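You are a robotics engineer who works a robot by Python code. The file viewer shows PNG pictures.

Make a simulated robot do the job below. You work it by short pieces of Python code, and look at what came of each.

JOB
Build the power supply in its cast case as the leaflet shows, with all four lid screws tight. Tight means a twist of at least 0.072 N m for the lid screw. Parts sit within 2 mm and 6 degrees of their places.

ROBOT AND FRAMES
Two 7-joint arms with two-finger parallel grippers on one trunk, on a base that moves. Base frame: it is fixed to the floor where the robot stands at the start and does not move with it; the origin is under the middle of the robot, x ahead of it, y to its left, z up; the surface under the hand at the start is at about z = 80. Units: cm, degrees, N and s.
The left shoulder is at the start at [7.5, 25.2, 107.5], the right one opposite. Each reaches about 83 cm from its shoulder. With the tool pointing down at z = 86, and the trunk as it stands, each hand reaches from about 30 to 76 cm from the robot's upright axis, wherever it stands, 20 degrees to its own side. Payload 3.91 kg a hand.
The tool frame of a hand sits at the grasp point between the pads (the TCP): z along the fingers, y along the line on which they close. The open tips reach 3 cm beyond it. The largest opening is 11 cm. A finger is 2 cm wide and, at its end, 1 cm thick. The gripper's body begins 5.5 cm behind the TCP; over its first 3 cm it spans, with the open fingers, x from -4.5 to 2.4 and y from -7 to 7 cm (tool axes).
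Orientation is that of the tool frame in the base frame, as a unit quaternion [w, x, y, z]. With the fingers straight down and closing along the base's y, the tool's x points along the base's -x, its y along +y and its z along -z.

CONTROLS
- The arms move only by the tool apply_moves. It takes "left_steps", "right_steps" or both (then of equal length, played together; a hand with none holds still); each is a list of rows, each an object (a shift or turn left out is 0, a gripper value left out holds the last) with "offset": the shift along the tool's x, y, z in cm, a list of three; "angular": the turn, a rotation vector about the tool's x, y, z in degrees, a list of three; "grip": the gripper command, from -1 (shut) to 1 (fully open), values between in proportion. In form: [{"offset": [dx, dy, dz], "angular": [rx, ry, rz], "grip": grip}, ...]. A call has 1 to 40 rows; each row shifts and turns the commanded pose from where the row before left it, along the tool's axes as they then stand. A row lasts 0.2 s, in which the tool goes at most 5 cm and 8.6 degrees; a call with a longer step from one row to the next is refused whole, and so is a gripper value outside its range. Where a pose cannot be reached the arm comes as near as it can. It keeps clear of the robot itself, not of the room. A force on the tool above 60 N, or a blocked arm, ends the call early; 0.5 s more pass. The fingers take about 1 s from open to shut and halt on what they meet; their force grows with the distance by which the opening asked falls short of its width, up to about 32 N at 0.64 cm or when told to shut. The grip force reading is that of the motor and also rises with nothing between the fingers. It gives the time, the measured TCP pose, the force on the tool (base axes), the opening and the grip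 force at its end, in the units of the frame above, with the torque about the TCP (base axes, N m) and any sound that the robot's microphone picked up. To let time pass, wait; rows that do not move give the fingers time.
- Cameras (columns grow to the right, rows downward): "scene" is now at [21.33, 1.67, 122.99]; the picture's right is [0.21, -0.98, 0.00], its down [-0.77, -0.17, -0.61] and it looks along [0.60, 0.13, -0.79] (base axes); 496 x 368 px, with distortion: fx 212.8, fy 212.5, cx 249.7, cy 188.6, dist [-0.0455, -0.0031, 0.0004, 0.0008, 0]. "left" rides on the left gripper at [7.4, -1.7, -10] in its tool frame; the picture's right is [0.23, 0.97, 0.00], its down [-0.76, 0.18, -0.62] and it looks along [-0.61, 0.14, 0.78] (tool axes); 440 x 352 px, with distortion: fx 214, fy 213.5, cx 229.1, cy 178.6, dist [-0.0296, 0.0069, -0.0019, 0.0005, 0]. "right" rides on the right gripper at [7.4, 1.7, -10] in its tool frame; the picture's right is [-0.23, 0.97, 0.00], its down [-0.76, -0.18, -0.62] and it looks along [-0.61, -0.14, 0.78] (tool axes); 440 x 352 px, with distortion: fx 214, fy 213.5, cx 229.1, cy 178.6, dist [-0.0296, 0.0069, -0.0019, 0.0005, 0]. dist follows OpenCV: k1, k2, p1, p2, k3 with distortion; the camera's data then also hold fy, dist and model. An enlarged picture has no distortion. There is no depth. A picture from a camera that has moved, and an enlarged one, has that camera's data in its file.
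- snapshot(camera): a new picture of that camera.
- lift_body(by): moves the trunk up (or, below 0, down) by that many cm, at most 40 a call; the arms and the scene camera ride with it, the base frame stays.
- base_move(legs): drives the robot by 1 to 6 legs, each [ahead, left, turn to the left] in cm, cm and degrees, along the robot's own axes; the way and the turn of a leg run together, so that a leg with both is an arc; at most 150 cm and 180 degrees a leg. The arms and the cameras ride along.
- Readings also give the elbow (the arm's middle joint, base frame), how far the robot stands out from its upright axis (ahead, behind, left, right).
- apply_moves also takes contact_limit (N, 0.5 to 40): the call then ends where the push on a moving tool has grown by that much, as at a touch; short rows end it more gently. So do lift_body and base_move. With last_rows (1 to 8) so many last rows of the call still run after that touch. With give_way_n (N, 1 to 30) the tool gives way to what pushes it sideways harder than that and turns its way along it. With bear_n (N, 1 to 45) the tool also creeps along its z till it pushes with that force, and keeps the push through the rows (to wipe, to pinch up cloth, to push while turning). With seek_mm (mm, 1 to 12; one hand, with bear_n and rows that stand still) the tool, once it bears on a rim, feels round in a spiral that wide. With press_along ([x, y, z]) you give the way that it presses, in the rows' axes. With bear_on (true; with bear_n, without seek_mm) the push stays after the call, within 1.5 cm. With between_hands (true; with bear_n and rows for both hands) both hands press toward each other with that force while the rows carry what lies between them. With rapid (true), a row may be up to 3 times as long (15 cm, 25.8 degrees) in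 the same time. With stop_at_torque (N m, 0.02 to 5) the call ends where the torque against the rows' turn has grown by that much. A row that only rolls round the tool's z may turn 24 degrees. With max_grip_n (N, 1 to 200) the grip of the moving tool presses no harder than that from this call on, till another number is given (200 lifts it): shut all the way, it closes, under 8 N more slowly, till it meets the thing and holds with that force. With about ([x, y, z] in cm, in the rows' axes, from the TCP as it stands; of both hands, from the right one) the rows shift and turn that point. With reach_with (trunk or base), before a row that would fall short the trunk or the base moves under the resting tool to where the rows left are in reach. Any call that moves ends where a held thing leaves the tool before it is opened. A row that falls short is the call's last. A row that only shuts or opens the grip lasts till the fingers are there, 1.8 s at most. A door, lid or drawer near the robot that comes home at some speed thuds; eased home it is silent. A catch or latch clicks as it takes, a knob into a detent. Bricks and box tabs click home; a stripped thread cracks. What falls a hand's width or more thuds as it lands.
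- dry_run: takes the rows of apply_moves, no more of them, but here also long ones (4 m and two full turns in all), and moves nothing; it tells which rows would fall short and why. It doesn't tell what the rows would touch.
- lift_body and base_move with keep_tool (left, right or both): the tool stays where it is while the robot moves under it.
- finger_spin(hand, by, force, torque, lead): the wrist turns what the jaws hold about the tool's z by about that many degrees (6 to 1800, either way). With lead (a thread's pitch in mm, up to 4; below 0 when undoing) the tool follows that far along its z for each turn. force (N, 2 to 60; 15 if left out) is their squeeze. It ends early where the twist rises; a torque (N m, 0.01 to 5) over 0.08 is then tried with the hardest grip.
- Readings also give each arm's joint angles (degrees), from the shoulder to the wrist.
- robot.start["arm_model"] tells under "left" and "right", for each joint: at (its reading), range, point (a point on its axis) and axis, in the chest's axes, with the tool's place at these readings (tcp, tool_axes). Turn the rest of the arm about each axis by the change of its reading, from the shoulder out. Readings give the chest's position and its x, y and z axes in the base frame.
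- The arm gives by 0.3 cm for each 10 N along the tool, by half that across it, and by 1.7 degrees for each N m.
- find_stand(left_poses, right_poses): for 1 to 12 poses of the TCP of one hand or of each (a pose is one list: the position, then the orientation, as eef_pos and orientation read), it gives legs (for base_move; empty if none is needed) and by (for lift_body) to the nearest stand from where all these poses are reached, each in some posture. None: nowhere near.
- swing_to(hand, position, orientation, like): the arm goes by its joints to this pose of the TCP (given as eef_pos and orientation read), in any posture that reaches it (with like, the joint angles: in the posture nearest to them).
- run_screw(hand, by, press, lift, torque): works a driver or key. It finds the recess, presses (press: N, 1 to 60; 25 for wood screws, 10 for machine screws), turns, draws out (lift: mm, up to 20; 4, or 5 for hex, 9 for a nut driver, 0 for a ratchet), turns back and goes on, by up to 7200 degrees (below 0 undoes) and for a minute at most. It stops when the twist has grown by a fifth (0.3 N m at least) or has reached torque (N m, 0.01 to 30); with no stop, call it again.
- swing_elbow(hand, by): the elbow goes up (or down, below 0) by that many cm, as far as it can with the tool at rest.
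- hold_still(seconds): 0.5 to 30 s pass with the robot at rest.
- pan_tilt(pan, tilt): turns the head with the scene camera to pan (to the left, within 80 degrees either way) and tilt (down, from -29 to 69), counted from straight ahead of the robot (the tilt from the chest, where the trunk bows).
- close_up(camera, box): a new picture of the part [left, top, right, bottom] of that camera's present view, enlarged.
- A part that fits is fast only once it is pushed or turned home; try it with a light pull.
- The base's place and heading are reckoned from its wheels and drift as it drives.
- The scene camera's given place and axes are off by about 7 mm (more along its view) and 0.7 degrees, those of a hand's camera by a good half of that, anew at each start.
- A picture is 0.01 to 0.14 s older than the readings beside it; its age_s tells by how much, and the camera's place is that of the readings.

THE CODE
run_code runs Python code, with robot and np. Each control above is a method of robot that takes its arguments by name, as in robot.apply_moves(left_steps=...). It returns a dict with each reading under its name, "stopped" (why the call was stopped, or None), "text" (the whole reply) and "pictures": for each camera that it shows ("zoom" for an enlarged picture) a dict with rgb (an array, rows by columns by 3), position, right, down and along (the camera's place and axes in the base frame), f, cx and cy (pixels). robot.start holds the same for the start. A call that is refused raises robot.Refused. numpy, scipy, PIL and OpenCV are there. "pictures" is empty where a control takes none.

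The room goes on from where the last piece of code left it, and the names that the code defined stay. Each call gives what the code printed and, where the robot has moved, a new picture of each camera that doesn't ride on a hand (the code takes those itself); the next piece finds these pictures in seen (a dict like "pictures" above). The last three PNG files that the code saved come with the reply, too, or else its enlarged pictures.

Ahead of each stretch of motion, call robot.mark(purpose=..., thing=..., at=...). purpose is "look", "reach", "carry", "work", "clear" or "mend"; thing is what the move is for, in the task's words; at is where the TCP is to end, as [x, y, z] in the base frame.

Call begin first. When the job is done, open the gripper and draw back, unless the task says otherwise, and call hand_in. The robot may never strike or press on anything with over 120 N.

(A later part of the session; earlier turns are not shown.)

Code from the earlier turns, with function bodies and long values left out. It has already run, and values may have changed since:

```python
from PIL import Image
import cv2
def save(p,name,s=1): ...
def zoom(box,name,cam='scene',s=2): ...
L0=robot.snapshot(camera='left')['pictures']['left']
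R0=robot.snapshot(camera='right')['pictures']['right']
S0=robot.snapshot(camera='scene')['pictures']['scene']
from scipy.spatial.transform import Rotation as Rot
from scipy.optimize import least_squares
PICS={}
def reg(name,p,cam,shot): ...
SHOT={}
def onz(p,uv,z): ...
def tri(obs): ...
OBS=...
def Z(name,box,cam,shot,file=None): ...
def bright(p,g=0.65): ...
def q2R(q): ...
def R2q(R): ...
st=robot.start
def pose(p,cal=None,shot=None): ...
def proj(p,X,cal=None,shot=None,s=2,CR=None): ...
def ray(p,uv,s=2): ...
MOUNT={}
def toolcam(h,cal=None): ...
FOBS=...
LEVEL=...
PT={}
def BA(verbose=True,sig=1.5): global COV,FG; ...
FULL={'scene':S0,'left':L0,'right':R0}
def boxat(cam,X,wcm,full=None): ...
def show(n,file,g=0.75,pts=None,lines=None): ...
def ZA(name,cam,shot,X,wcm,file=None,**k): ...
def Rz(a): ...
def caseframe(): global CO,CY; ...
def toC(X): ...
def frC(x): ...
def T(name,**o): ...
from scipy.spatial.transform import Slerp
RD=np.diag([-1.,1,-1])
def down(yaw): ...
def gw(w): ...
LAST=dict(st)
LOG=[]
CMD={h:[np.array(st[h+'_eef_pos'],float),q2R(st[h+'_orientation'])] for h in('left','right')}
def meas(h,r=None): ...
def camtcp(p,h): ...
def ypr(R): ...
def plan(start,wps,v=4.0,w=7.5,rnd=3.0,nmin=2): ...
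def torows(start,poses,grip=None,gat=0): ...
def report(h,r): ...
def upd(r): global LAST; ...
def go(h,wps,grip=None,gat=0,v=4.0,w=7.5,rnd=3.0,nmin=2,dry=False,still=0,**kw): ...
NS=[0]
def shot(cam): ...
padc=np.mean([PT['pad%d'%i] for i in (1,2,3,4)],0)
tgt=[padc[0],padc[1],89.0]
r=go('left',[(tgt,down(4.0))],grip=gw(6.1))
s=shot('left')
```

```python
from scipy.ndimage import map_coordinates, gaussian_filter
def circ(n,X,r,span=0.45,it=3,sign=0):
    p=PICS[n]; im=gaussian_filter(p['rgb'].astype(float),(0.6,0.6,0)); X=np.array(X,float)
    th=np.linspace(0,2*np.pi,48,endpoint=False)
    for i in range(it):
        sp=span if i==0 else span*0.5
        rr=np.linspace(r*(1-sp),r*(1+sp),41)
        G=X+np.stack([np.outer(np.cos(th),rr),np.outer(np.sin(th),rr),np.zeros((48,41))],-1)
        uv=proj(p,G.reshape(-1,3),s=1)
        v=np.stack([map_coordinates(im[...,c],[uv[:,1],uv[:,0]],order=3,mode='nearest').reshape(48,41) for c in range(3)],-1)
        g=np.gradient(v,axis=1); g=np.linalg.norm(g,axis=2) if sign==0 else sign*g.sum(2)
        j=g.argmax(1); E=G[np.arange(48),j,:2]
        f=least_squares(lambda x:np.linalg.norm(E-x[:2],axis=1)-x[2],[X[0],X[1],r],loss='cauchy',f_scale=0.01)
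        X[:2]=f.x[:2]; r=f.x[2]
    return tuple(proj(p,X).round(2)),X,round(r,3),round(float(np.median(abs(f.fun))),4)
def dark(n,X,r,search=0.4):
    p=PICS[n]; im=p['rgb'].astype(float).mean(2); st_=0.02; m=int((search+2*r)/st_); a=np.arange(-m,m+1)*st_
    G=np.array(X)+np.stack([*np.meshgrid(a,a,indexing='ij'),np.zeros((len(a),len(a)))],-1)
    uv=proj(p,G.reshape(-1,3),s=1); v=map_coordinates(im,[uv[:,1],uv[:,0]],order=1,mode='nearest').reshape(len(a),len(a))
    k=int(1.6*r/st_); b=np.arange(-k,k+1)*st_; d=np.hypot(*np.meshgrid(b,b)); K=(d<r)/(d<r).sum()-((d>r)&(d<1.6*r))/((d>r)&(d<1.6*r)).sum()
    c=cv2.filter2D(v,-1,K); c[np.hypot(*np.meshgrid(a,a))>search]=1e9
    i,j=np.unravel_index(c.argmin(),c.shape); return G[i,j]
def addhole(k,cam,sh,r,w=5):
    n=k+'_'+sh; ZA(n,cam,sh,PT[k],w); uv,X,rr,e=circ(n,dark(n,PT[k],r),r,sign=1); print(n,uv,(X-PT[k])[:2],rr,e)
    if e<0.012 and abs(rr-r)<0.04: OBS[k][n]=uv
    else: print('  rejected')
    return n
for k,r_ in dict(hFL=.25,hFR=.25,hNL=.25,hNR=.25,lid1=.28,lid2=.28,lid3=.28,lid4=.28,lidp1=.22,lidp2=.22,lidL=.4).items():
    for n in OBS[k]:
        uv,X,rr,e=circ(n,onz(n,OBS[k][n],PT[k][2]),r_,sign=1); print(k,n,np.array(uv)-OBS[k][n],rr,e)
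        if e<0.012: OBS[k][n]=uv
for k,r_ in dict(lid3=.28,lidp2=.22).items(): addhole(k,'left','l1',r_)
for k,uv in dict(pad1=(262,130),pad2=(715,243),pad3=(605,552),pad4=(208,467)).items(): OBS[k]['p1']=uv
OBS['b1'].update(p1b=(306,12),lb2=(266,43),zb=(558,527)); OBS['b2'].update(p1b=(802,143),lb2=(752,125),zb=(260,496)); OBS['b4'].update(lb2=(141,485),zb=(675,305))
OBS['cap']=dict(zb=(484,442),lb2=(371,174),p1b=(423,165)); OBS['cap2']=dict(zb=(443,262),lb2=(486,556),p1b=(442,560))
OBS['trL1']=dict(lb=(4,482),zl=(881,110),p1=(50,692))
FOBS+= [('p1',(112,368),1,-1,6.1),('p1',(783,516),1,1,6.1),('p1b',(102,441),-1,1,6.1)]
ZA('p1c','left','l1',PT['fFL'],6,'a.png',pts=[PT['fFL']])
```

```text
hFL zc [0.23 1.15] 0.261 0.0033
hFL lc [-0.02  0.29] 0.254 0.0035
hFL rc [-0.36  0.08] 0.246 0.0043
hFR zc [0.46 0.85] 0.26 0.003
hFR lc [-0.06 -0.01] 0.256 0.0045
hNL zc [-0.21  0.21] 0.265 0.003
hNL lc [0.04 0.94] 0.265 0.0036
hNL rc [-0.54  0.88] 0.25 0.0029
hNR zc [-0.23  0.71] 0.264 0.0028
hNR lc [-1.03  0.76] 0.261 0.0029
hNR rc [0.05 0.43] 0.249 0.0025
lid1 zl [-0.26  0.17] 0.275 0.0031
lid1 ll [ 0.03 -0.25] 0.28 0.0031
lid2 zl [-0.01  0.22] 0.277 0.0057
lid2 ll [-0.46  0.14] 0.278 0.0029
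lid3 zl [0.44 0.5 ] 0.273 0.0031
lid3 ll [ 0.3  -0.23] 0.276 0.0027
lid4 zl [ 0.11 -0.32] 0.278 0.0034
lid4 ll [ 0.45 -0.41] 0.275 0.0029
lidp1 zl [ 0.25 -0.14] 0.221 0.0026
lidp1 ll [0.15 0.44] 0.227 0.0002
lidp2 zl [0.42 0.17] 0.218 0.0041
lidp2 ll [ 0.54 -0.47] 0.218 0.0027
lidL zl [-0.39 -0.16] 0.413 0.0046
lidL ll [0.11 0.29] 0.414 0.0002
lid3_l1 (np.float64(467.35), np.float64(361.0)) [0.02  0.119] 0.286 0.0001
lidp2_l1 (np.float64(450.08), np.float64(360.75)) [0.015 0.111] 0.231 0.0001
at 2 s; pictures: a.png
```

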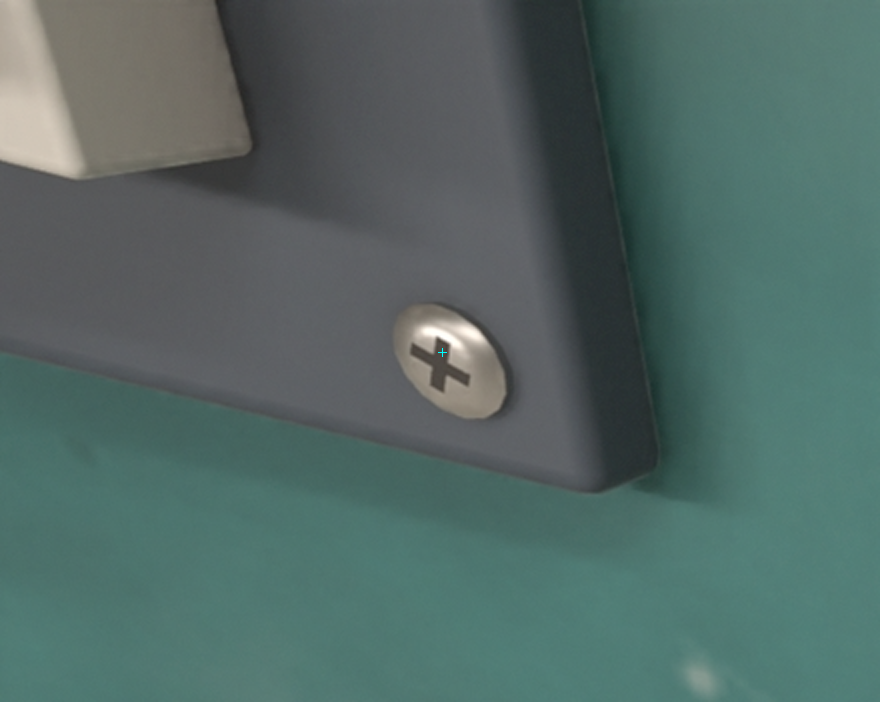

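```python
OBS['fFL']['p1c']=(440,365,3); OBS['fFL']['lf1']=(783,156,2); OBS['fFL']['zc']=(235.5,121.5); OBS['fFL']['lc']=(812,559)
for k in ('lid3','lidp2'): OBS[k][k+'_l1']=tuple(OBS[k][k+'_l1'][:2])+(3,)
BA(sig=1.2); print(caseframe())
padc=np.mean([PT['pad%d'%i] for i in (1,2,3,4)],0); print(padc)
```

```text
fing lf1 [0.2 1.5]  fing lf1 [-0.2 -2.9]  fing lf2 [0.9 0.5]  fing lf2 [-1.8  3.8]  fing rf1 [-0.4  1.7]  fing rf1 [1.9 0.7]  fing rf2 [-2.8 -2.1]  fing rf2 [ 1.2 -0.5]  fing p1 [-0.4 -1.5]  fing p1 [1.8 0.7]  fing p1b [ 0.7 -2.8]  sf sfl [0.02 0.03]  sf sfl [ 0.04 -0.  ]  sf sfr [ 0.03 -0.  ]
cost 26.04236153833969 FG [0.98  0.066 2.983]
scene [ 0.273 -0.258 -0.722 -0.844  0.407  0.328  0.001] [0.12  0.119 0.177 0.139 0.133 0.112 0.004]
left [-0.009 -0.152  0.988 -0.131 -0.018 -0.51  -0.001] [0.033 0.059 0.115 0.145 0.114 0.084 0.003]
right [-0.073 -0.036  0.167 -0.167 -0.036  0.042 -0.004] [0.043 0.065 0.124 0.164 0.138 0.087 0.004]
l0 [ 0.017  0.001  0.003 -0.022 -0.028 -0.074]
l1 [-0.038 -0.037  0.018  0.025  0.022 -0.002]
r0 [ 0.014  0.019 -0.019 -0.016 -0.006  0.047]
s0 [ 0.006 -0.006 -0.003 -0.021  0.012  0.01 ]
hFL [53.884 12.46  85.034] [0.078 0.045 0.131]
hFR [54.705  0.451 85.033] [0.084 0.053 0.131]
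hNL [45.273 11.87  85.034] [0.069 0.044 0.131]
hNR [46.094 -0.137 85.033] [0.077 0.052 0.131]
fFL [56.421 15.347 80.982] [0.085 0.047 0.136]
fFR [57.597 -2.053 80.977] [0.094 0.059 0.136]
fNL [42.387 14.399 80.982] [0.071 0.047 0.136]
fNR [43.564 -3.004 80.979] [0.083 0.057 0.136]
lid1 [40.821 25.652 81.847] [0.068 0.053 0.132]
lid2 [40.003 37.663 81.848] [0.07  0.069 0.131]
lid3 [48.617 38.25  81.848] [0.075 0.069 0.131]
lid4 [49.434 26.238 81.848] [0.074 0.052 0.131]
lidp1 [40.316 28.633 81.847] [0.068 0.057 0.132]
lidp2 [49.045 36.474 81.847] [0.075 0.067 0.132]
lidL [46.556 34.493 81.848] [0.074 0.066 0.132]
b1 [53.554 33.239 81.615] [0.078 0.061 0.136]
b2 [53.083 40.25  81.614] [0.081 0.077 0.136]
b4 [60.762 33.744 81.618] [0.093 0.066 0.136]
pad1 [54.896 25.956 82.081] [0.078 0.05  0.137]
pad2 [54.537 30.925 82.083] [0.078 0.058 0.137]
pad3 [58.509 31.214 82.084] [0.087 0.06  0.137]
pad4 [58.87  26.245 82.083] [0.087 0.052 0.137]
s1 [ 46.671 -11.628  81.647] [0.097 0.064 0.155]
s2 [ 46.873 -14.626  81.646] [0.1   0.069 0.155]
s3 [ 47.078 -17.626  81.646] [0.103 0.075 0.155]
s4 [ 47.277 -20.623  81.646] [0.107 0.081 0.156]
led [ 52.024 -20.175  82.059] [0.128 0.088 0.185]
tr1 [53.552 -9.089 80.125] [0.111 0.065 0.16 ]
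tr2 [44.414 -9.687 80.124] [0.096 0.063 0.159]
tr3 [ 45.356 -22.795  80.124] [0.109 0.088 0.16 ]
tip [65.096 45.651 80.418] [0.159 0.148 0.203]
dhole [76.533 30.394 83.074] [0.174 0.088 0.178]
cap [54.415 34.856 83.134] [0.08  0.068 0.141]
cap2 [60.038 38.924 82.757] [0.1   0.089 0.153]
trL1 [64.273 24.773 80.238] [0.115 0.057 0.159]
(array([49.989,  6.161,  0.   ]), np.float64(3.912440651062559))
[56.703 28.585 82.083]
at 2 s; pictures: none, as the robot has not moved
```

```python
def grip(h,g,**kw):
    r=upd(robot.apply_moves(**{h+'_steps':[{'grip':g}]},**kw)); report(h,r); return r
def look(h):
    s=shot(h); a,b=camtcp(FULL[h],h); print(s,'camtcp',a,ypr(b).round(2),'minus cmd',a-CMD[h][0]); TCP[s]=(a,b); return s
TCP={}
go('left',[([padc[0]-0.02,padc[1]+0.03,84.68],down(4.1))],v=2.0)
s=look('left')
grip('left',-1,max_grip_n=10)
s=look('left')
ZA('p2','left',s,padc,10,'a.png',pts=[PT['pad%d'%i] for i in (1,2,3,4)])
ss=shot('scene'); ZA('sp2','scene',ss,padc,10,'b.png',pts=[PT['pad%d'%i] for i in (1,2,3,4)])
```

```text
left t 3.5 stopped None | pos [56.58 28.47 84.72] ypr [ 4.13  0.12 -0.11] | cmd [56.683 28.615 84.68 ] [ 4.1  0.  -0. ] 
   F [-0.6, -1.1, -1.0] T [0.02, 0.01, 0.02] w 6.04 gf 0.1 J [114.5, 46.9, -86.1, 90.5, 85.2, -88.8, 47.6]
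   extra {"left joints allow a turn about the tool's z of": [220.0, -120.0]}
l2 camtcp [56.602 28.491 84.732] [ 4.15  0.14 -0.15] minus cmd [-0.081 -0.124  0.052]
left t 4.7 stopped None | pos [56.57 28.48 84.71] ypr [ 4.13  0.12 -0.11] | cmd [56.683 28.615 84.68 ] [ 4.1  0.  -0. ] 
   F [-0.7, 0.6, 0.1] T [-0.03, 0.0, -0.04] w 4.96 gf 8.5 J [114.5, 46.9, -86.1, 90.5, 85.2, -88.7, 47.6]
   extra {'left_mean force': [-0.08, -0.1, 0.0], 'right_mean force': [-0.12, 0.32, -0.13], "left joints allow a turn about the tool's z of": [220.0, -120.0]}
l3 camtcp [56.603 28.503 84.724] [ 4.16  0.15 -0.14] minus cmd [-0.08  -0.112  0.044]
at 5 s; pictures: scene, a.png, b.png
```

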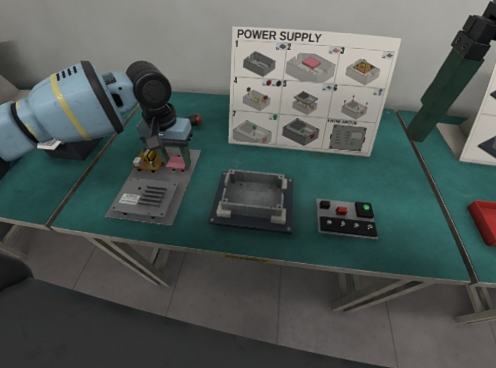

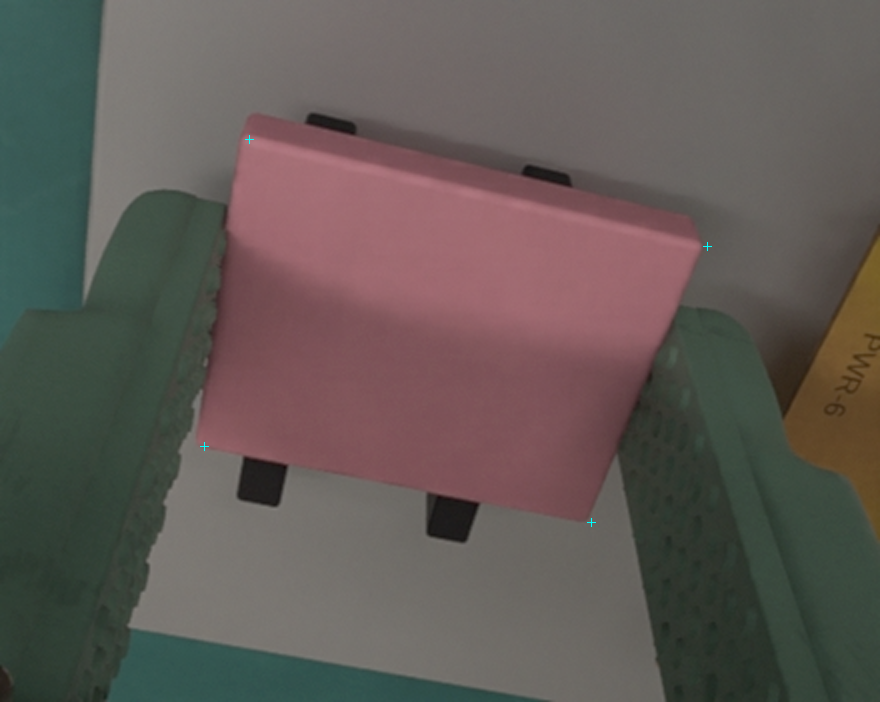

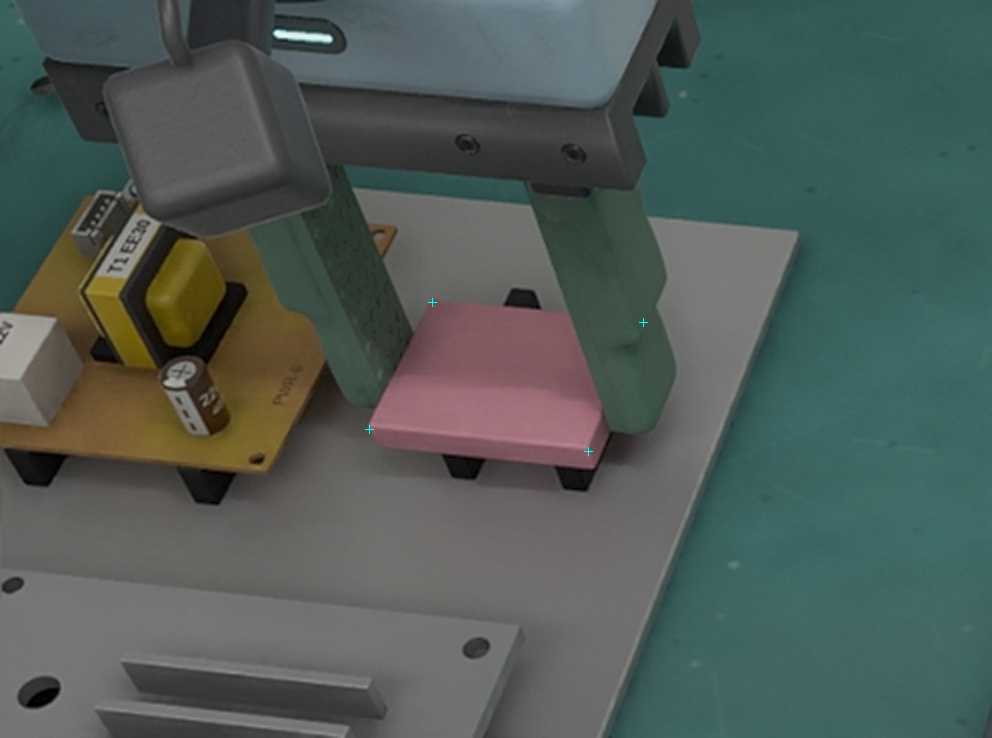

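```python
def inTool(s,X): a,b=TCP[s]; return b.T@(np.array(X)-a)
def frTool(s,x): a,b=TCP[s]; return a+b@np.array(x)
padT=[inTool('l3',onz('p2',uv,82.083)) for uv in [(242,138),(701,245),(585,522),(197,446)]]
print(np.array(padT),np.mean(padT,0))
robot.mark(purpose='carry',thing='thermal pad',at=[49.9,6.16,84.55])
p0=CMD['left'][0]
go('left',[([p0[0],p0[1],90.3],down(4.1)),([49.9,6.2,90.3],down(3.9)),([49.9,6.2,88.3],down(3.9))],rnd=3)
s=look('left'); print(s)
save(FULL['left'],'a.png',2)
ribs=[[frC([sx*2.25,y,81.42]) for y in(-2,2)] for sx in(-1,1)]+[[frC([x,sy*2.77,81.42]) for x in(-.8,.8)] for sy in(-1,1)]
pins=[frC([sx*3.5,sy*3.61,z]) for sx in(-1,1) for sy in(-1,1) for z in (81.95,82.57)]
ZA('p3','left',s,frC([0,0,82.5]),18,'b.png',lines=ribs,pts=pins+[PT[k] for k in LEVEL[0]])
```

```text
[[ 1.887 -2.486  2.643]
 [ 1.883  2.512  2.629]
 [-2.115  2.502  2.639]
 [-2.11  -2.495  2.652]] [-0.114  0.008  2.641]
left t 7.3 stopped None | pos [49.81  5.91 88.58] ypr [ 4.13  0.12 -0.11] | cmd [49.9  6.2 88.3] [3.9 0.  0. ] 
   F [0.5, 0.4, 0.0] T [0.0, 0.0, 0.02] w 4.93 gf 8.3 J [119.0, 22.2, -86.9, 98.1, 88.0, -92.4, 80.0]
   extra {"left joints allow a turn about the tool's z of": [250.0, -90.0]}
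l5 camtcp [49.87   5.963 88.54 ] [ 4.19  0.26 -0.06] minus cmd [-0.03  -0.237  0.24 ]
l5
at 7 s; pictures: scene, a.png, b.png
```

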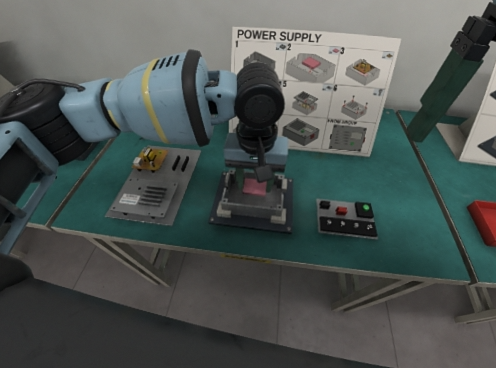

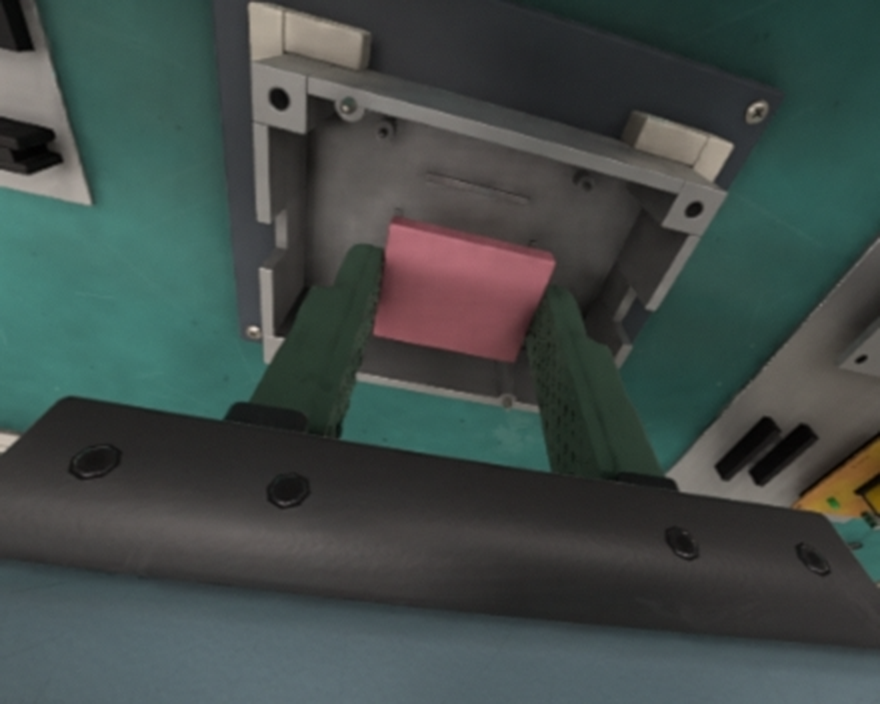

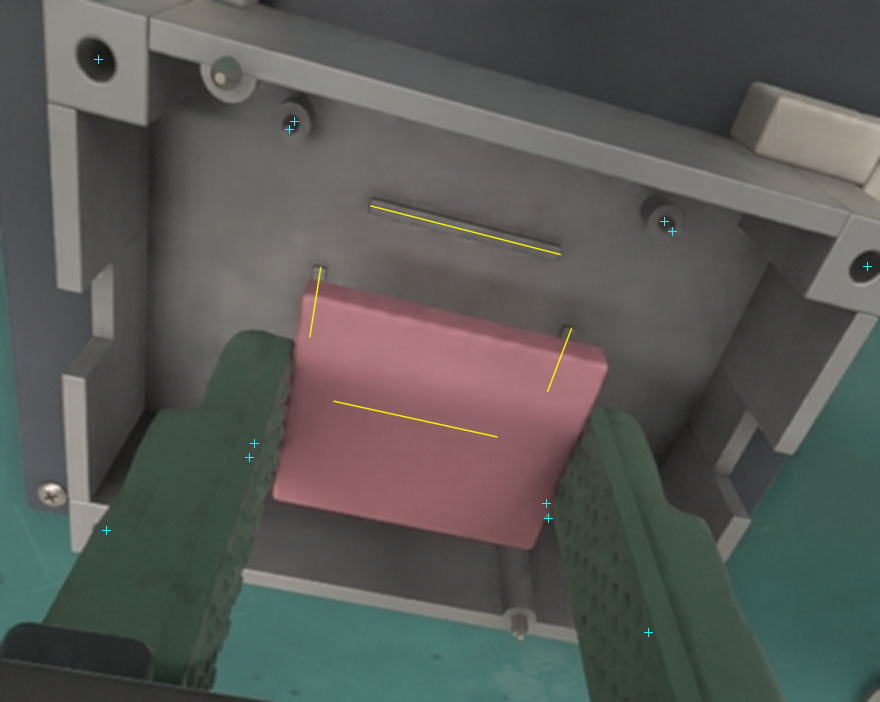

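```python
def addhole(k,cam,sh,r,w=5,sg=3):
    n=k+'_'+sh; ZA(n,cam,sh,PT[k],w); uv,X,rr,e=circ(n,dark(n,PT[k],r),r,sign=1); print(n,(X-PT[k])[:2],rr,e)
    if e<0.012 and abs(rr-r)<0.04: OBS[k][n]=tuple(uv)+(sg,)
    else: print('  rejected')
    return X
for k in ('hNL','hNR'): addhole(k,'left','l5',.26)
addhole('lid4','left','l5',.28)
OBS['fFR']['p3']=(50,495)
BA(verbose=LEVEL[0],sig=1.2); print(caseframe(),SHOT)
ZA('p4','left','l5',frC([-3.5,-3.6,82.2]),5,'a.png',pts=pins)
ZA('p5','left','l5',frC([-3.5,3.6,82.2]),5,'b.png',pts=pins)
show('p3','c.png',pts=[frTool('l5',x) for x in padT])
```

```text
hNL_l5 [0.016 0.008] 0.272 0.0032
hNR_l5 [ 0.029 -0.042] 0.28 0.0062
lid4_l5 [-0.003  0.035] 0.284 0.0003
  fing lf1 [0.1 1.6]  fing lf1 [-0.3 -2.8]  fing lf2 [1.  0.5]  fing lf2 [-1.7  3.8]  fing rf1 [-0.4  1.6]  fing rf1 [2.  0.6]  fing rf2 [-2.8 -2.2]  fing rf2 [ 1.1 -0.5]  fing p1 [-0.4 -1.4]  fing p1 [1.8 0.7]  fing p1b [ 0.6 -2.8]  sf sfl [0.02 0.04]  sf sfl [0.04 0.  ]  sf sfr [0.04 0.01]
cost 27.05389047278775 FG [0.98  0.064 2.983]
scene [ 0.267 -0.277 -0.714 -0.853  0.422  0.321  0.   ] [0.113 0.117 0.176 0.133 0.129 0.108 0.004]
left [-0.006 -0.156  0.988 -0.144 -0.029 -0.509 -0.001] [0.031 0.058 0.112 0.129 0.106 0.079 0.003]
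right [-0.074 -0.039  0.176 -0.178 -0.032  0.043 -0.004] [0.042 0.064 0.122 0.156 0.134 0.087 0.004]
l0 [ 0.013  0.003 -0.008 -0.016 -0.03  -0.087]
l1 [-0.049 -0.032  0.004  0.027  0.023 -0.013]
l5 [ 0.018 -0.019  0.028 -0.004  0.001  0.024]
r0 [ 0.012  0.025 -0.022 -0.02  -0.007  0.047]
s0 [ 0.006 -0.006 -0.003 -0.022  0.013  0.01 ]
hFL [53.885 12.453 85.053] [0.067 0.039 0.122]
hFR [54.707  0.45  85.053] [0.072 0.043 0.122]
hNL [45.28  11.864 85.053] [0.059 0.039 0.122]
hNR [46.102 -0.139 85.052] [0.064 0.042 0.122]
(array([49.994,  6.157,  0.   ]), np.float64(3.9183712667652557)) {'l0': array([ 0.013,  0.003, -0.008, -0.016, -0.03 , -0.087]), 'r0': array([ 0.012,  0.025, -0.022, -0.02 , -0.007,  0.047]), 's0': array([ 0.006, -0.006, -0.003, -0.022,  0.013,  0.01 ]), 'l1': array([-0.049, -0.032,  0.004,  0.027,  0.023, -0.013]), 'l5': array([ 0.018, -0.019,  0.028, -0.004,  0.001,  0.024])}
at 7 s; pictures: a.png, b.png, c.png
```

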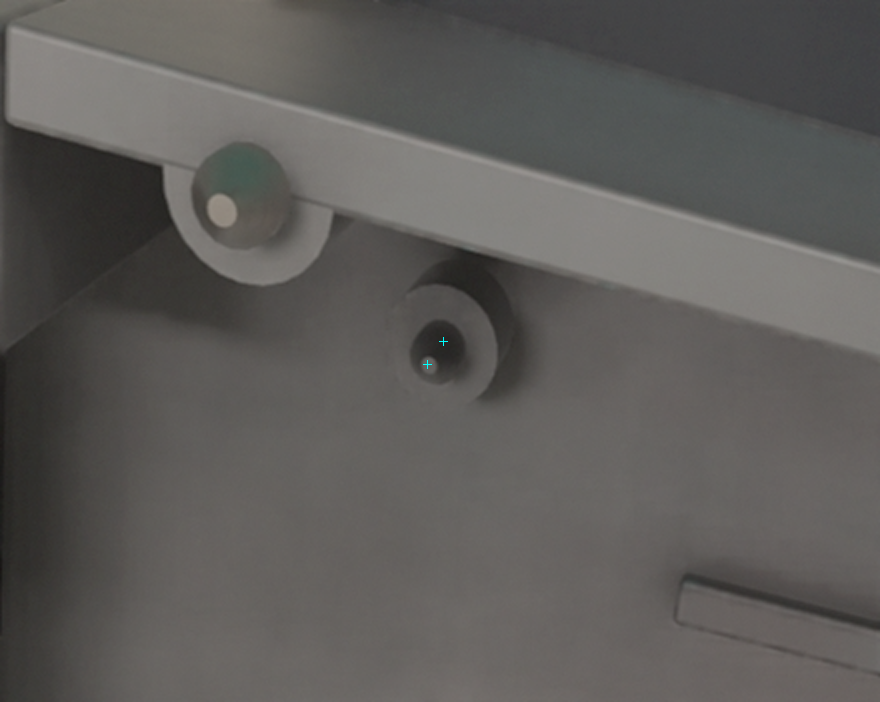

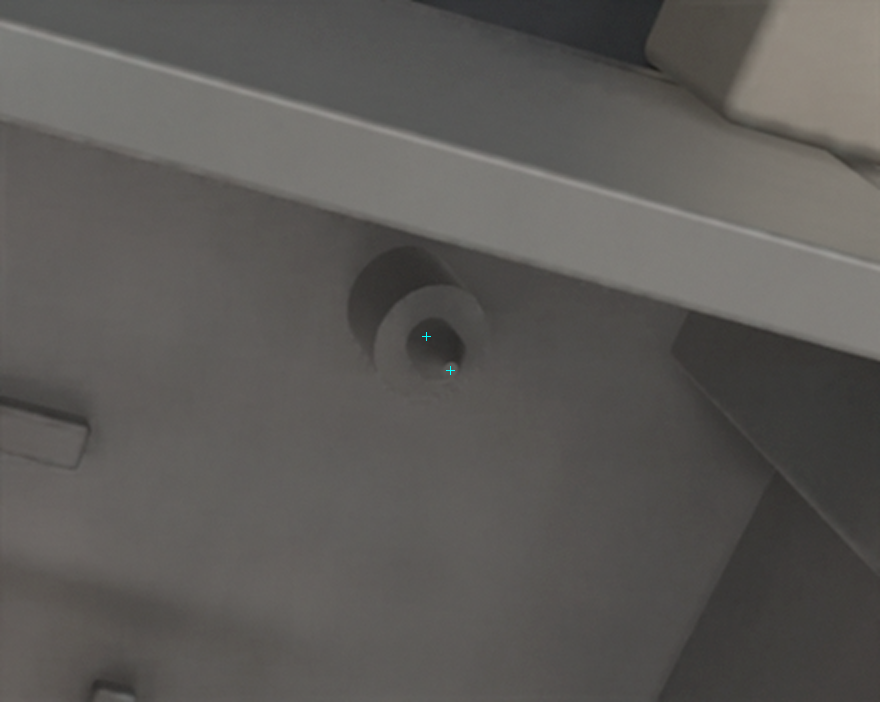

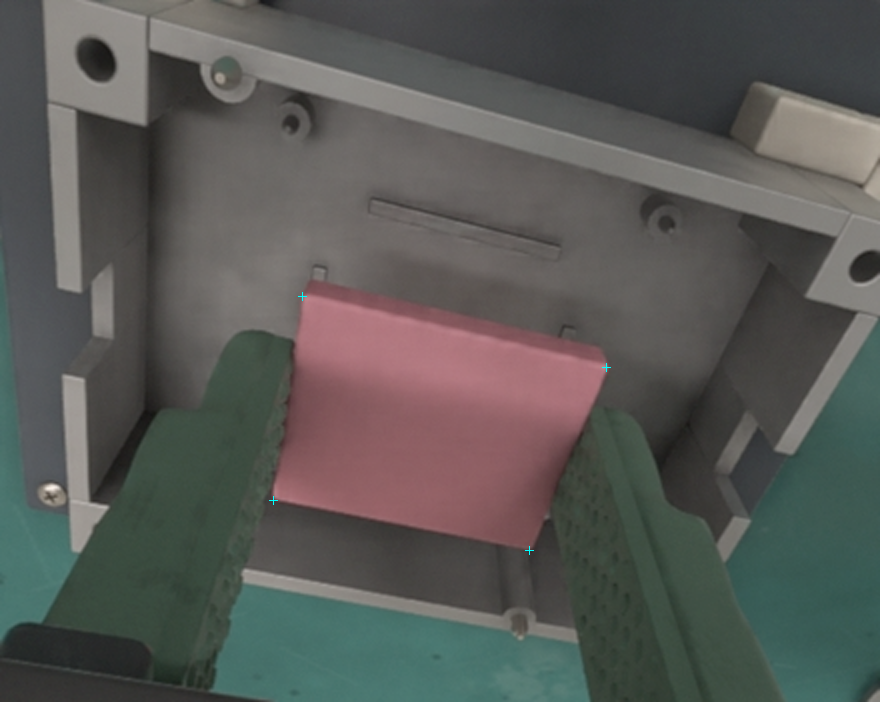

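```python
def sync(h):
    s=look(h); CMD[h]=[TCP[s][0].copy(),TCP[s][1].copy()]; return s
sync('left')
Rt=down(CY); tg=frC([0,0,0])-Rt@np.array([-0.114,0.008,0])
go('left',[([tg[0],tg[1],85.05],Rt)],v=2.0)
s=sync('left'); print('err',TCP[s][0]-tg)
if np.linalg.norm((TCP[s][0]-tg)[:2])<0.25:
    r=go('left',[([tg[0],tg[1],84.35],Rt)],v=0.2,contact_limit=3)
    s=sync('left'); print('err',TCP[s][0]-tg)
ZA('p6','left',s,frC([0,0,82]),10,'a.png',lines=ribs,pts=pins)
ss=shot('scene'); ZA('sp6','scene',ss,frC([0,0,82]),10,'b.png')
```

```text
l6 camtcp [49.87   5.963 88.54 ] [ 4.19  0.26 -0.06] minus cmd [-0.03  -0.237  0.24 ]
left t 8.5 stopped None | pos [49.81  6.31 85.09] ypr [ 3.55 -0.11 -0.12] | cmd [49.88   6.141 85.05 ] [3.92 0.   0.  ] 
   F [-0.1, -0.1, 0.4] T [0.01, 0.0, 0.0] w 4.93 gf 8.3 J [115.6, 22.6, -88.6, 98.1, 84.5, -89.8, 79.0]
   extra {"left joints allow a turn about the tool's z of": [250.0, -90.0]}
l7 camtcp [50.006  6.377 84.885] [ 3.62  0.22 -0.08] minus cmd [ 0.125  0.236 -0.165]
err [ 0.125  0.236 84.885]
at 9 s; pictures: scene, a.png, b.png
```

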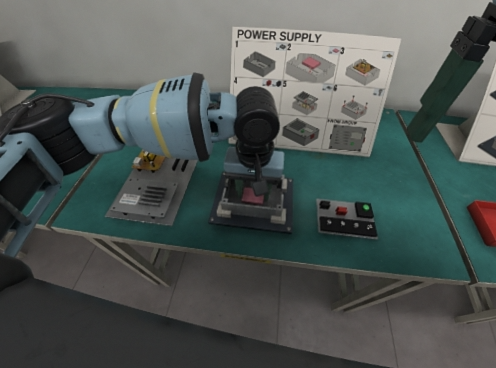

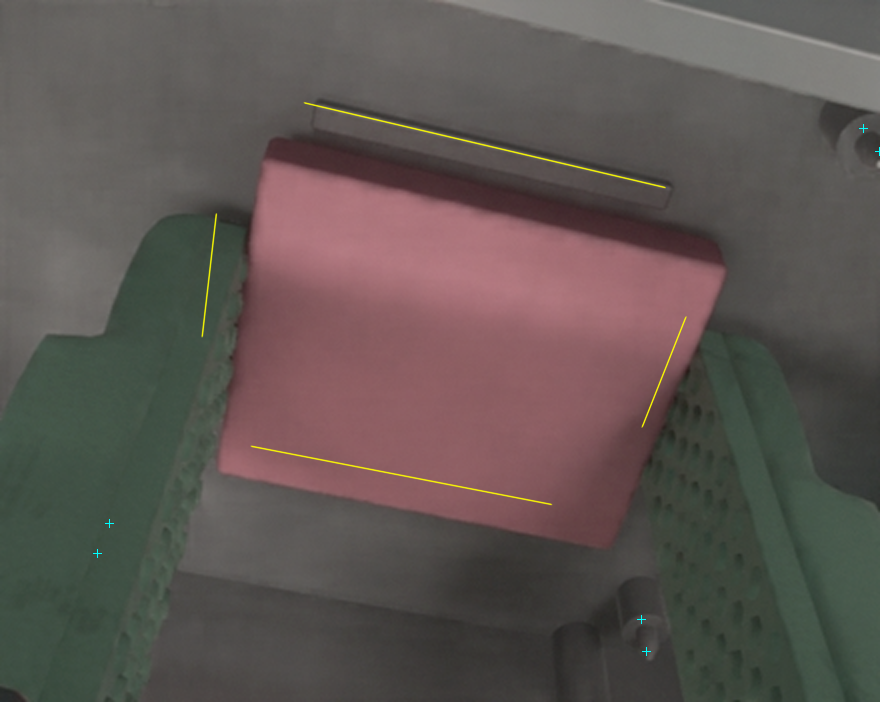

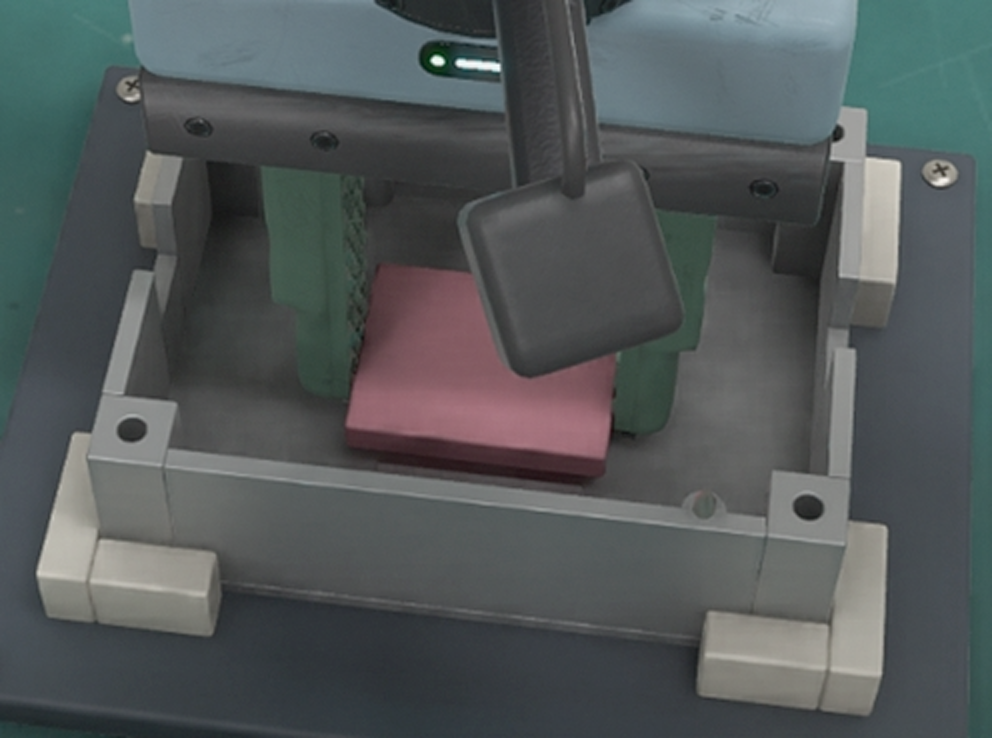

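```python
def rectp(n,X,half,step=0.02,yaw=0):
    p=PICS[n]; m=int(round(half/step)); a=np.arange(-m,m+1)*step
    G=np.array(X)+np.stack([*np.meshgrid(-a,-a,indexing='ij'),np.zeros((len(a),len(a)))],-1)@Rz(yaw).T
    uv=proj(p,G.reshape(-1,3),s=1).astype(np.float32).reshape(len(a),len(a),2)
    return cv2.remap(p['rgb'],uv[...,0],uv[...,1],cv2.INTER_CUBIC),G
def inview(cam,X,m=8):
    p=dict(FULL[cam]); p['cam']=cam; p['shot']='none'; C,R=pose(p); x=(np.array(X)-C)@R
    if x[2]<1: return False
    r2=(x[0]**2+x[1]**2)/x[2]**2; k=1+p['dist'][0]*r2+p['dist'][1]*r2*r2
    u,v=x[:2]/x[2]*k*p['f']+[p['cx'],p['cy']]; H,W=p['rgb'].shape[:2]
    return m<u<W-m and m<v<(H-m if cam=='scene' else 240)
def match(n,X,ref,half=0.5,search=0.4,step=0.015):
    t,_=rectp(ref,X,half,step); im,G=rectp(n,X,half+search,step)
    c=cv2.matchTemplate(cv2.GaussianBlur(im,(0,0),2),cv2.GaussianBlur(t,(0,0),2),cv2.TM_CCOEFF_NORMED); i,j=np.unravel_index(c.argmax(),c.shape); m=t.shape[0]//2
    return G[i+m,j+m],float(c.max())
CIRC={k:.265 for k in LEVEL[0]}
TEMPL={'fFL':'p1c','fFR':'zc','fNL':'zc','fNR':'zc'}
def solve_shot(h,s,obs,quiet=False):
    def res(x):
        r=[x/[.12,.12,.12,.15,.15,.15]]
        for n,uv,X,sg in obs:
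            p=PICS[n]; r.append((proj(p,X,shot={s:x})-uv)/(2*p['f'])*((X-p['position'])@p['along'])/sg)
        return np.concatenate(r)
    f=least_squares(res,np.zeros(6),loss='soft_l1',f_scale=2); SHOT[s]=f.x
    if not quiet: print(' shot',s,f.x,'res',f.fun[6:].round(1))
    if h=='scene': return
    C,R=pose(PICS[obs[0][0]]); t,Q=toolcam(h); Rt=R@Q.T; TCP[s]=(C-Rt@t,Rt)
    print(' true TCP',TCP[s][0],ypr(Rt).round(2),'minus cmd',TCP[s][0]-CMD[h][0])
def loc(h,s=None,extra=()):
    s=s or (look(h) if h!='scene' else shot(h)); obs=list(extra)
    for k,r in CIRC.items():
        if inview(h,PT[k]):
            n=k+'_'+s; ZA(n,h,s,PT[k],5); uv,X,rr,e=circ(n,dark(n,PT[k],r),r,sign=1)
            if e<0.01 and abs(rr-r)<0.03: obs.append((n,np.array(uv),PT[k],0.012))
    for k,ref in TEMPL.items():
        if inview(h,PT[k]):
            n=k+'_'+s; ZA(n,h,s,PT[k],5); X,sc=match(n,PT[k],ref)
            if sc>0.78: obs.append((n,proj(n,X),PT[k],0.04 if k[0]=='f' else 0.02))
    print(' used',[o[0] for o in obs]); LOCOBS[s]=obs
    if obs: solve_shot(h,s,obs)
    return s
LOCOBS={}
loc('left','l7')
show('p6','a.png',lines=ribs,pts=pins)
for l in LOG: print(l['left_eef_pos'],l['robot x, y, heading'],l['chest position'])
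```

```text
used ['hNL_l7', 'hNR_l7', 'fNL_l7']
 shot l7 [-0.09  -0.072 -0.138  0.086  0.042  0.006] res [-0.3  0.2 -0.  -0.   0.9 -0.6]
 true TCP [49.88   6.254 84.937] [ 3.64  0.13 -0.07] minus cmd [-0.126 -0.123  0.052]
[56.84, 28.36, 89.09] [-0.15, -0.18, 0.3] [5.82, 0.03, 108.5]
[56.58, 28.47, 84.72] [-0.15, -0.18, 0.3] [5.83, 0.04, 108.5]
[56.57, 28.48, 84.71] [-0.15, -0.18, 0.3] [5.83, 0.04, 108.5]
[49.81, 5.91, 88.58] [-0.15, -0.18, 0.3] [5.82, 0.04, 108.56]
[49.81, 6.31, 85.09] [-0.15, -0.18, 0.3] [5.82, 0.04, 108.56]
at 9 s; pictures: a.png
```

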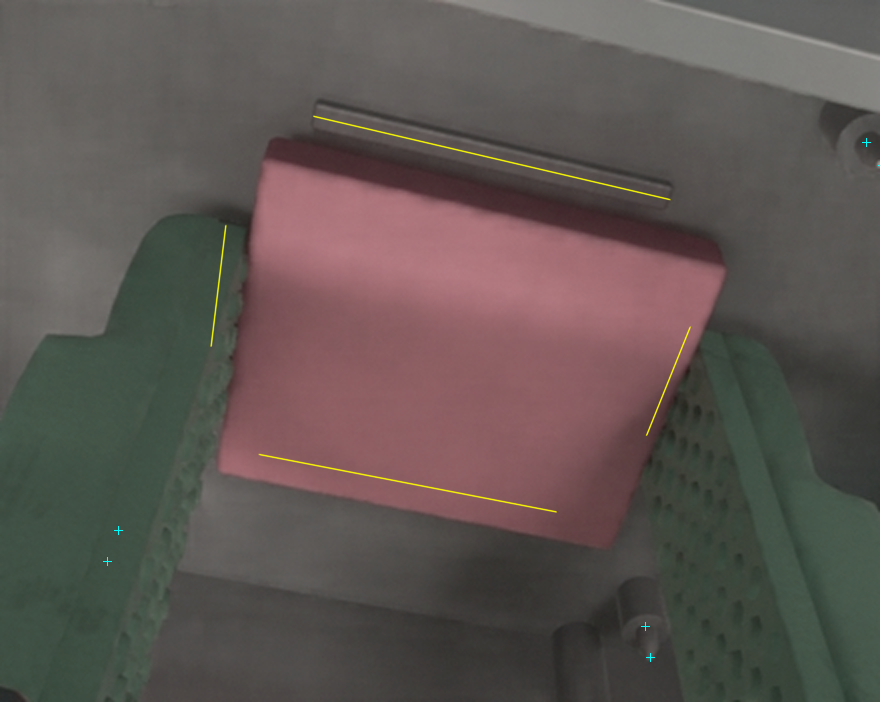

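```python
def setcmd(h,s,keep_tilt=True):
    CMD[h]=[TCP[s][0].copy(), down(ypr(TCP[s][1])[0]) if keep_tilt else TCP[s][1].copy()]
setcmd('left','l7')
r=go('left',[([tg[0],tg[1],84.8],Rt),([tg[0],tg[1],84.35],Rt)],v=0.2,rnd=0.05,contact_limit=3)
s=loc('left')
ZA('p6','left',s,frC([0,0,82]),10,'a.png',lines=ribs,pts=pins+[frTool(s,x) for x in padT])
print([toC(frTool(s,x)) for x in padT])
```

```text
left t 10.0 stopped stopped in row 5 (left hand): the force on the tool changed by as much as was asked; the commanded pose now lies on the row's line, as far along as the tool got | pos [49.97  6.17 84.78] ypr [ 3.67  0.12 -0.11] | cmd [49.88   6.141 84.35 ] [3.92 0.   0.  ] 
   F [0.8, -0.5, 0.0] T [0.04, -0.05, -0.02] w 4.93 gf 8.6 J [115.3, 22.5, -88.7, 97.9, 84.2, -89.6, 79.1]
   extra {"left joints allow a turn about the tool's z of": [250.0, -90.0], 'stopped in row 5 (left hand)': "the force on the tool changed by as much as was asked; the commanded pose now lies on the row's line, as far along as the tool got"}
l9 camtcp [49.879  6.094 84.632] [ 3.62  0.12 -0.1 ] minus cmd [-0.091 -0.076 -0.148]
 used ['hNL_l9', 'hNR_l9', 'fNL_l9']
 shot l9 [0.059 0.016 0.015 0.047 0.098 0.012] res [-0.3  0.1  0.1  0.   0.9 -0.5]
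 true TCP [49.87   6.174 84.624] [ 3.67  0.05 -0.03] minus cmd [-0.1    0.004 -0.156]
[array([-2.018, -2.454, 81.981]), array([-1.993,  2.544, 81.991]), array([ 2.006,  2.517, 81.985]), array([ 1.98 , -2.48 , 81.975])]
at 10 s; pictures: scene, a.png
```

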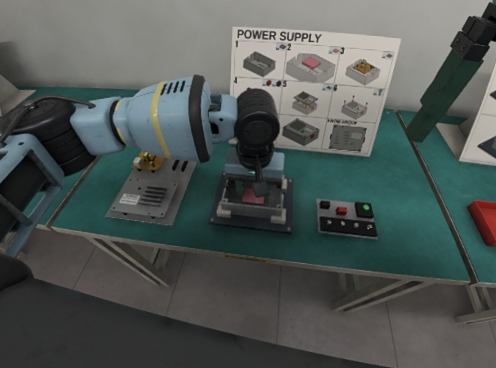

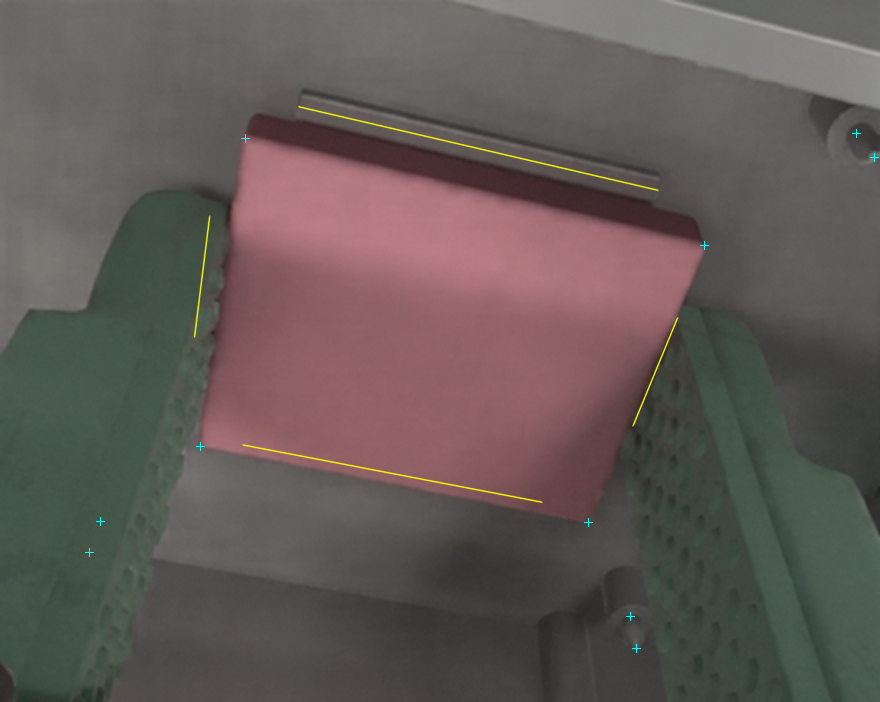

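```python
setcmd('left',s)
bc=(PT['b2']+PT['b4'])/2; d=PT['b4']-PT['b1']; by=np.degrees(np.arctan2(d[1],d[0])); d=PT['b2']-PT['b1']; print(bc,by,np.degrees(np.arctan2(-d[0],d[1])))
p0=CMD['left'][0]
robot.mark(purpose='clear',thing='thermal pad',at=[p0[0],p0[1],90])
grip('left',gw(5.9))
robot.mark(purpose='reach',thing='circuit board',at=[bc[0],bc[1],85.4])
go('left',[([p0[0],p0[1],90.5],down(3.9)),([bc[0],bc[1],90.5],down(3.9)),([bc[0],bc[1],88.3],down(3.9))],grip=gw(3.8),gat=5)
s=look('left')
ZA('q1','left',s,bc+[0,0,1],12,'a.png',pts=[PT[k] for k in ('b1','b2','b4','cap','cap2')])
ss=shot('scene'); ZA('sq1','scene',ss,frC([0,0,82]),10,'b.png',lines=ribs,pts=pins+[frC([sx*2,sy*2.5,81.96]) for sx in(-1,1) for sy in(-1,1)])
```

```text
[56.922 36.98  81.63 ] 4.009720787983589 3.85074956745998
left t 10.5 stopped None | pos [49.97  6.17 84.79] ypr [ 3.67  0.12 -0.11] | cmd [49.87   6.174 84.624] [3.67 0.   0.  ] 
   F [-0.1, 0.0, 0.4] T [0.03, 0.03, -0.01] w 5.96 gf 0.1 J [115.3, 22.5, -88.7, 98.0, 84.2, -89.6, 79.1]
   extra {'left_mean force': [-0.22, 0.19, -0.3], 'right_mean force': [0.02, 0.2, 0.34], "left joints allow a turn about the tool's z of": [250.0, -90.0]}
left t 13.8 stopped None | pos [56.78 36.95 88.23] ypr [ 3.9  -0.22 -0.24] | cmd [56.922 36.98  88.3  ] [3.9 0.  0. ] 
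   F [-0.6, -0.3, 0.2] T [0.0, 0.02, 0.02] w 3.74 gf 0.0 J [117.5, 54.7, -84.8, 86.7, 87.9, -91.9, 35.8]
   extra {"left joints allow a turn about the tool's z of": [200.0, -130.0]}
l10 camtcp [56.808 36.866 88.078] [ 3.92 -0.1  -0.24] minus cmd [-0.114 -0.114 -0.222]
at 14 s; pictures: scene, a.png, b.png
```

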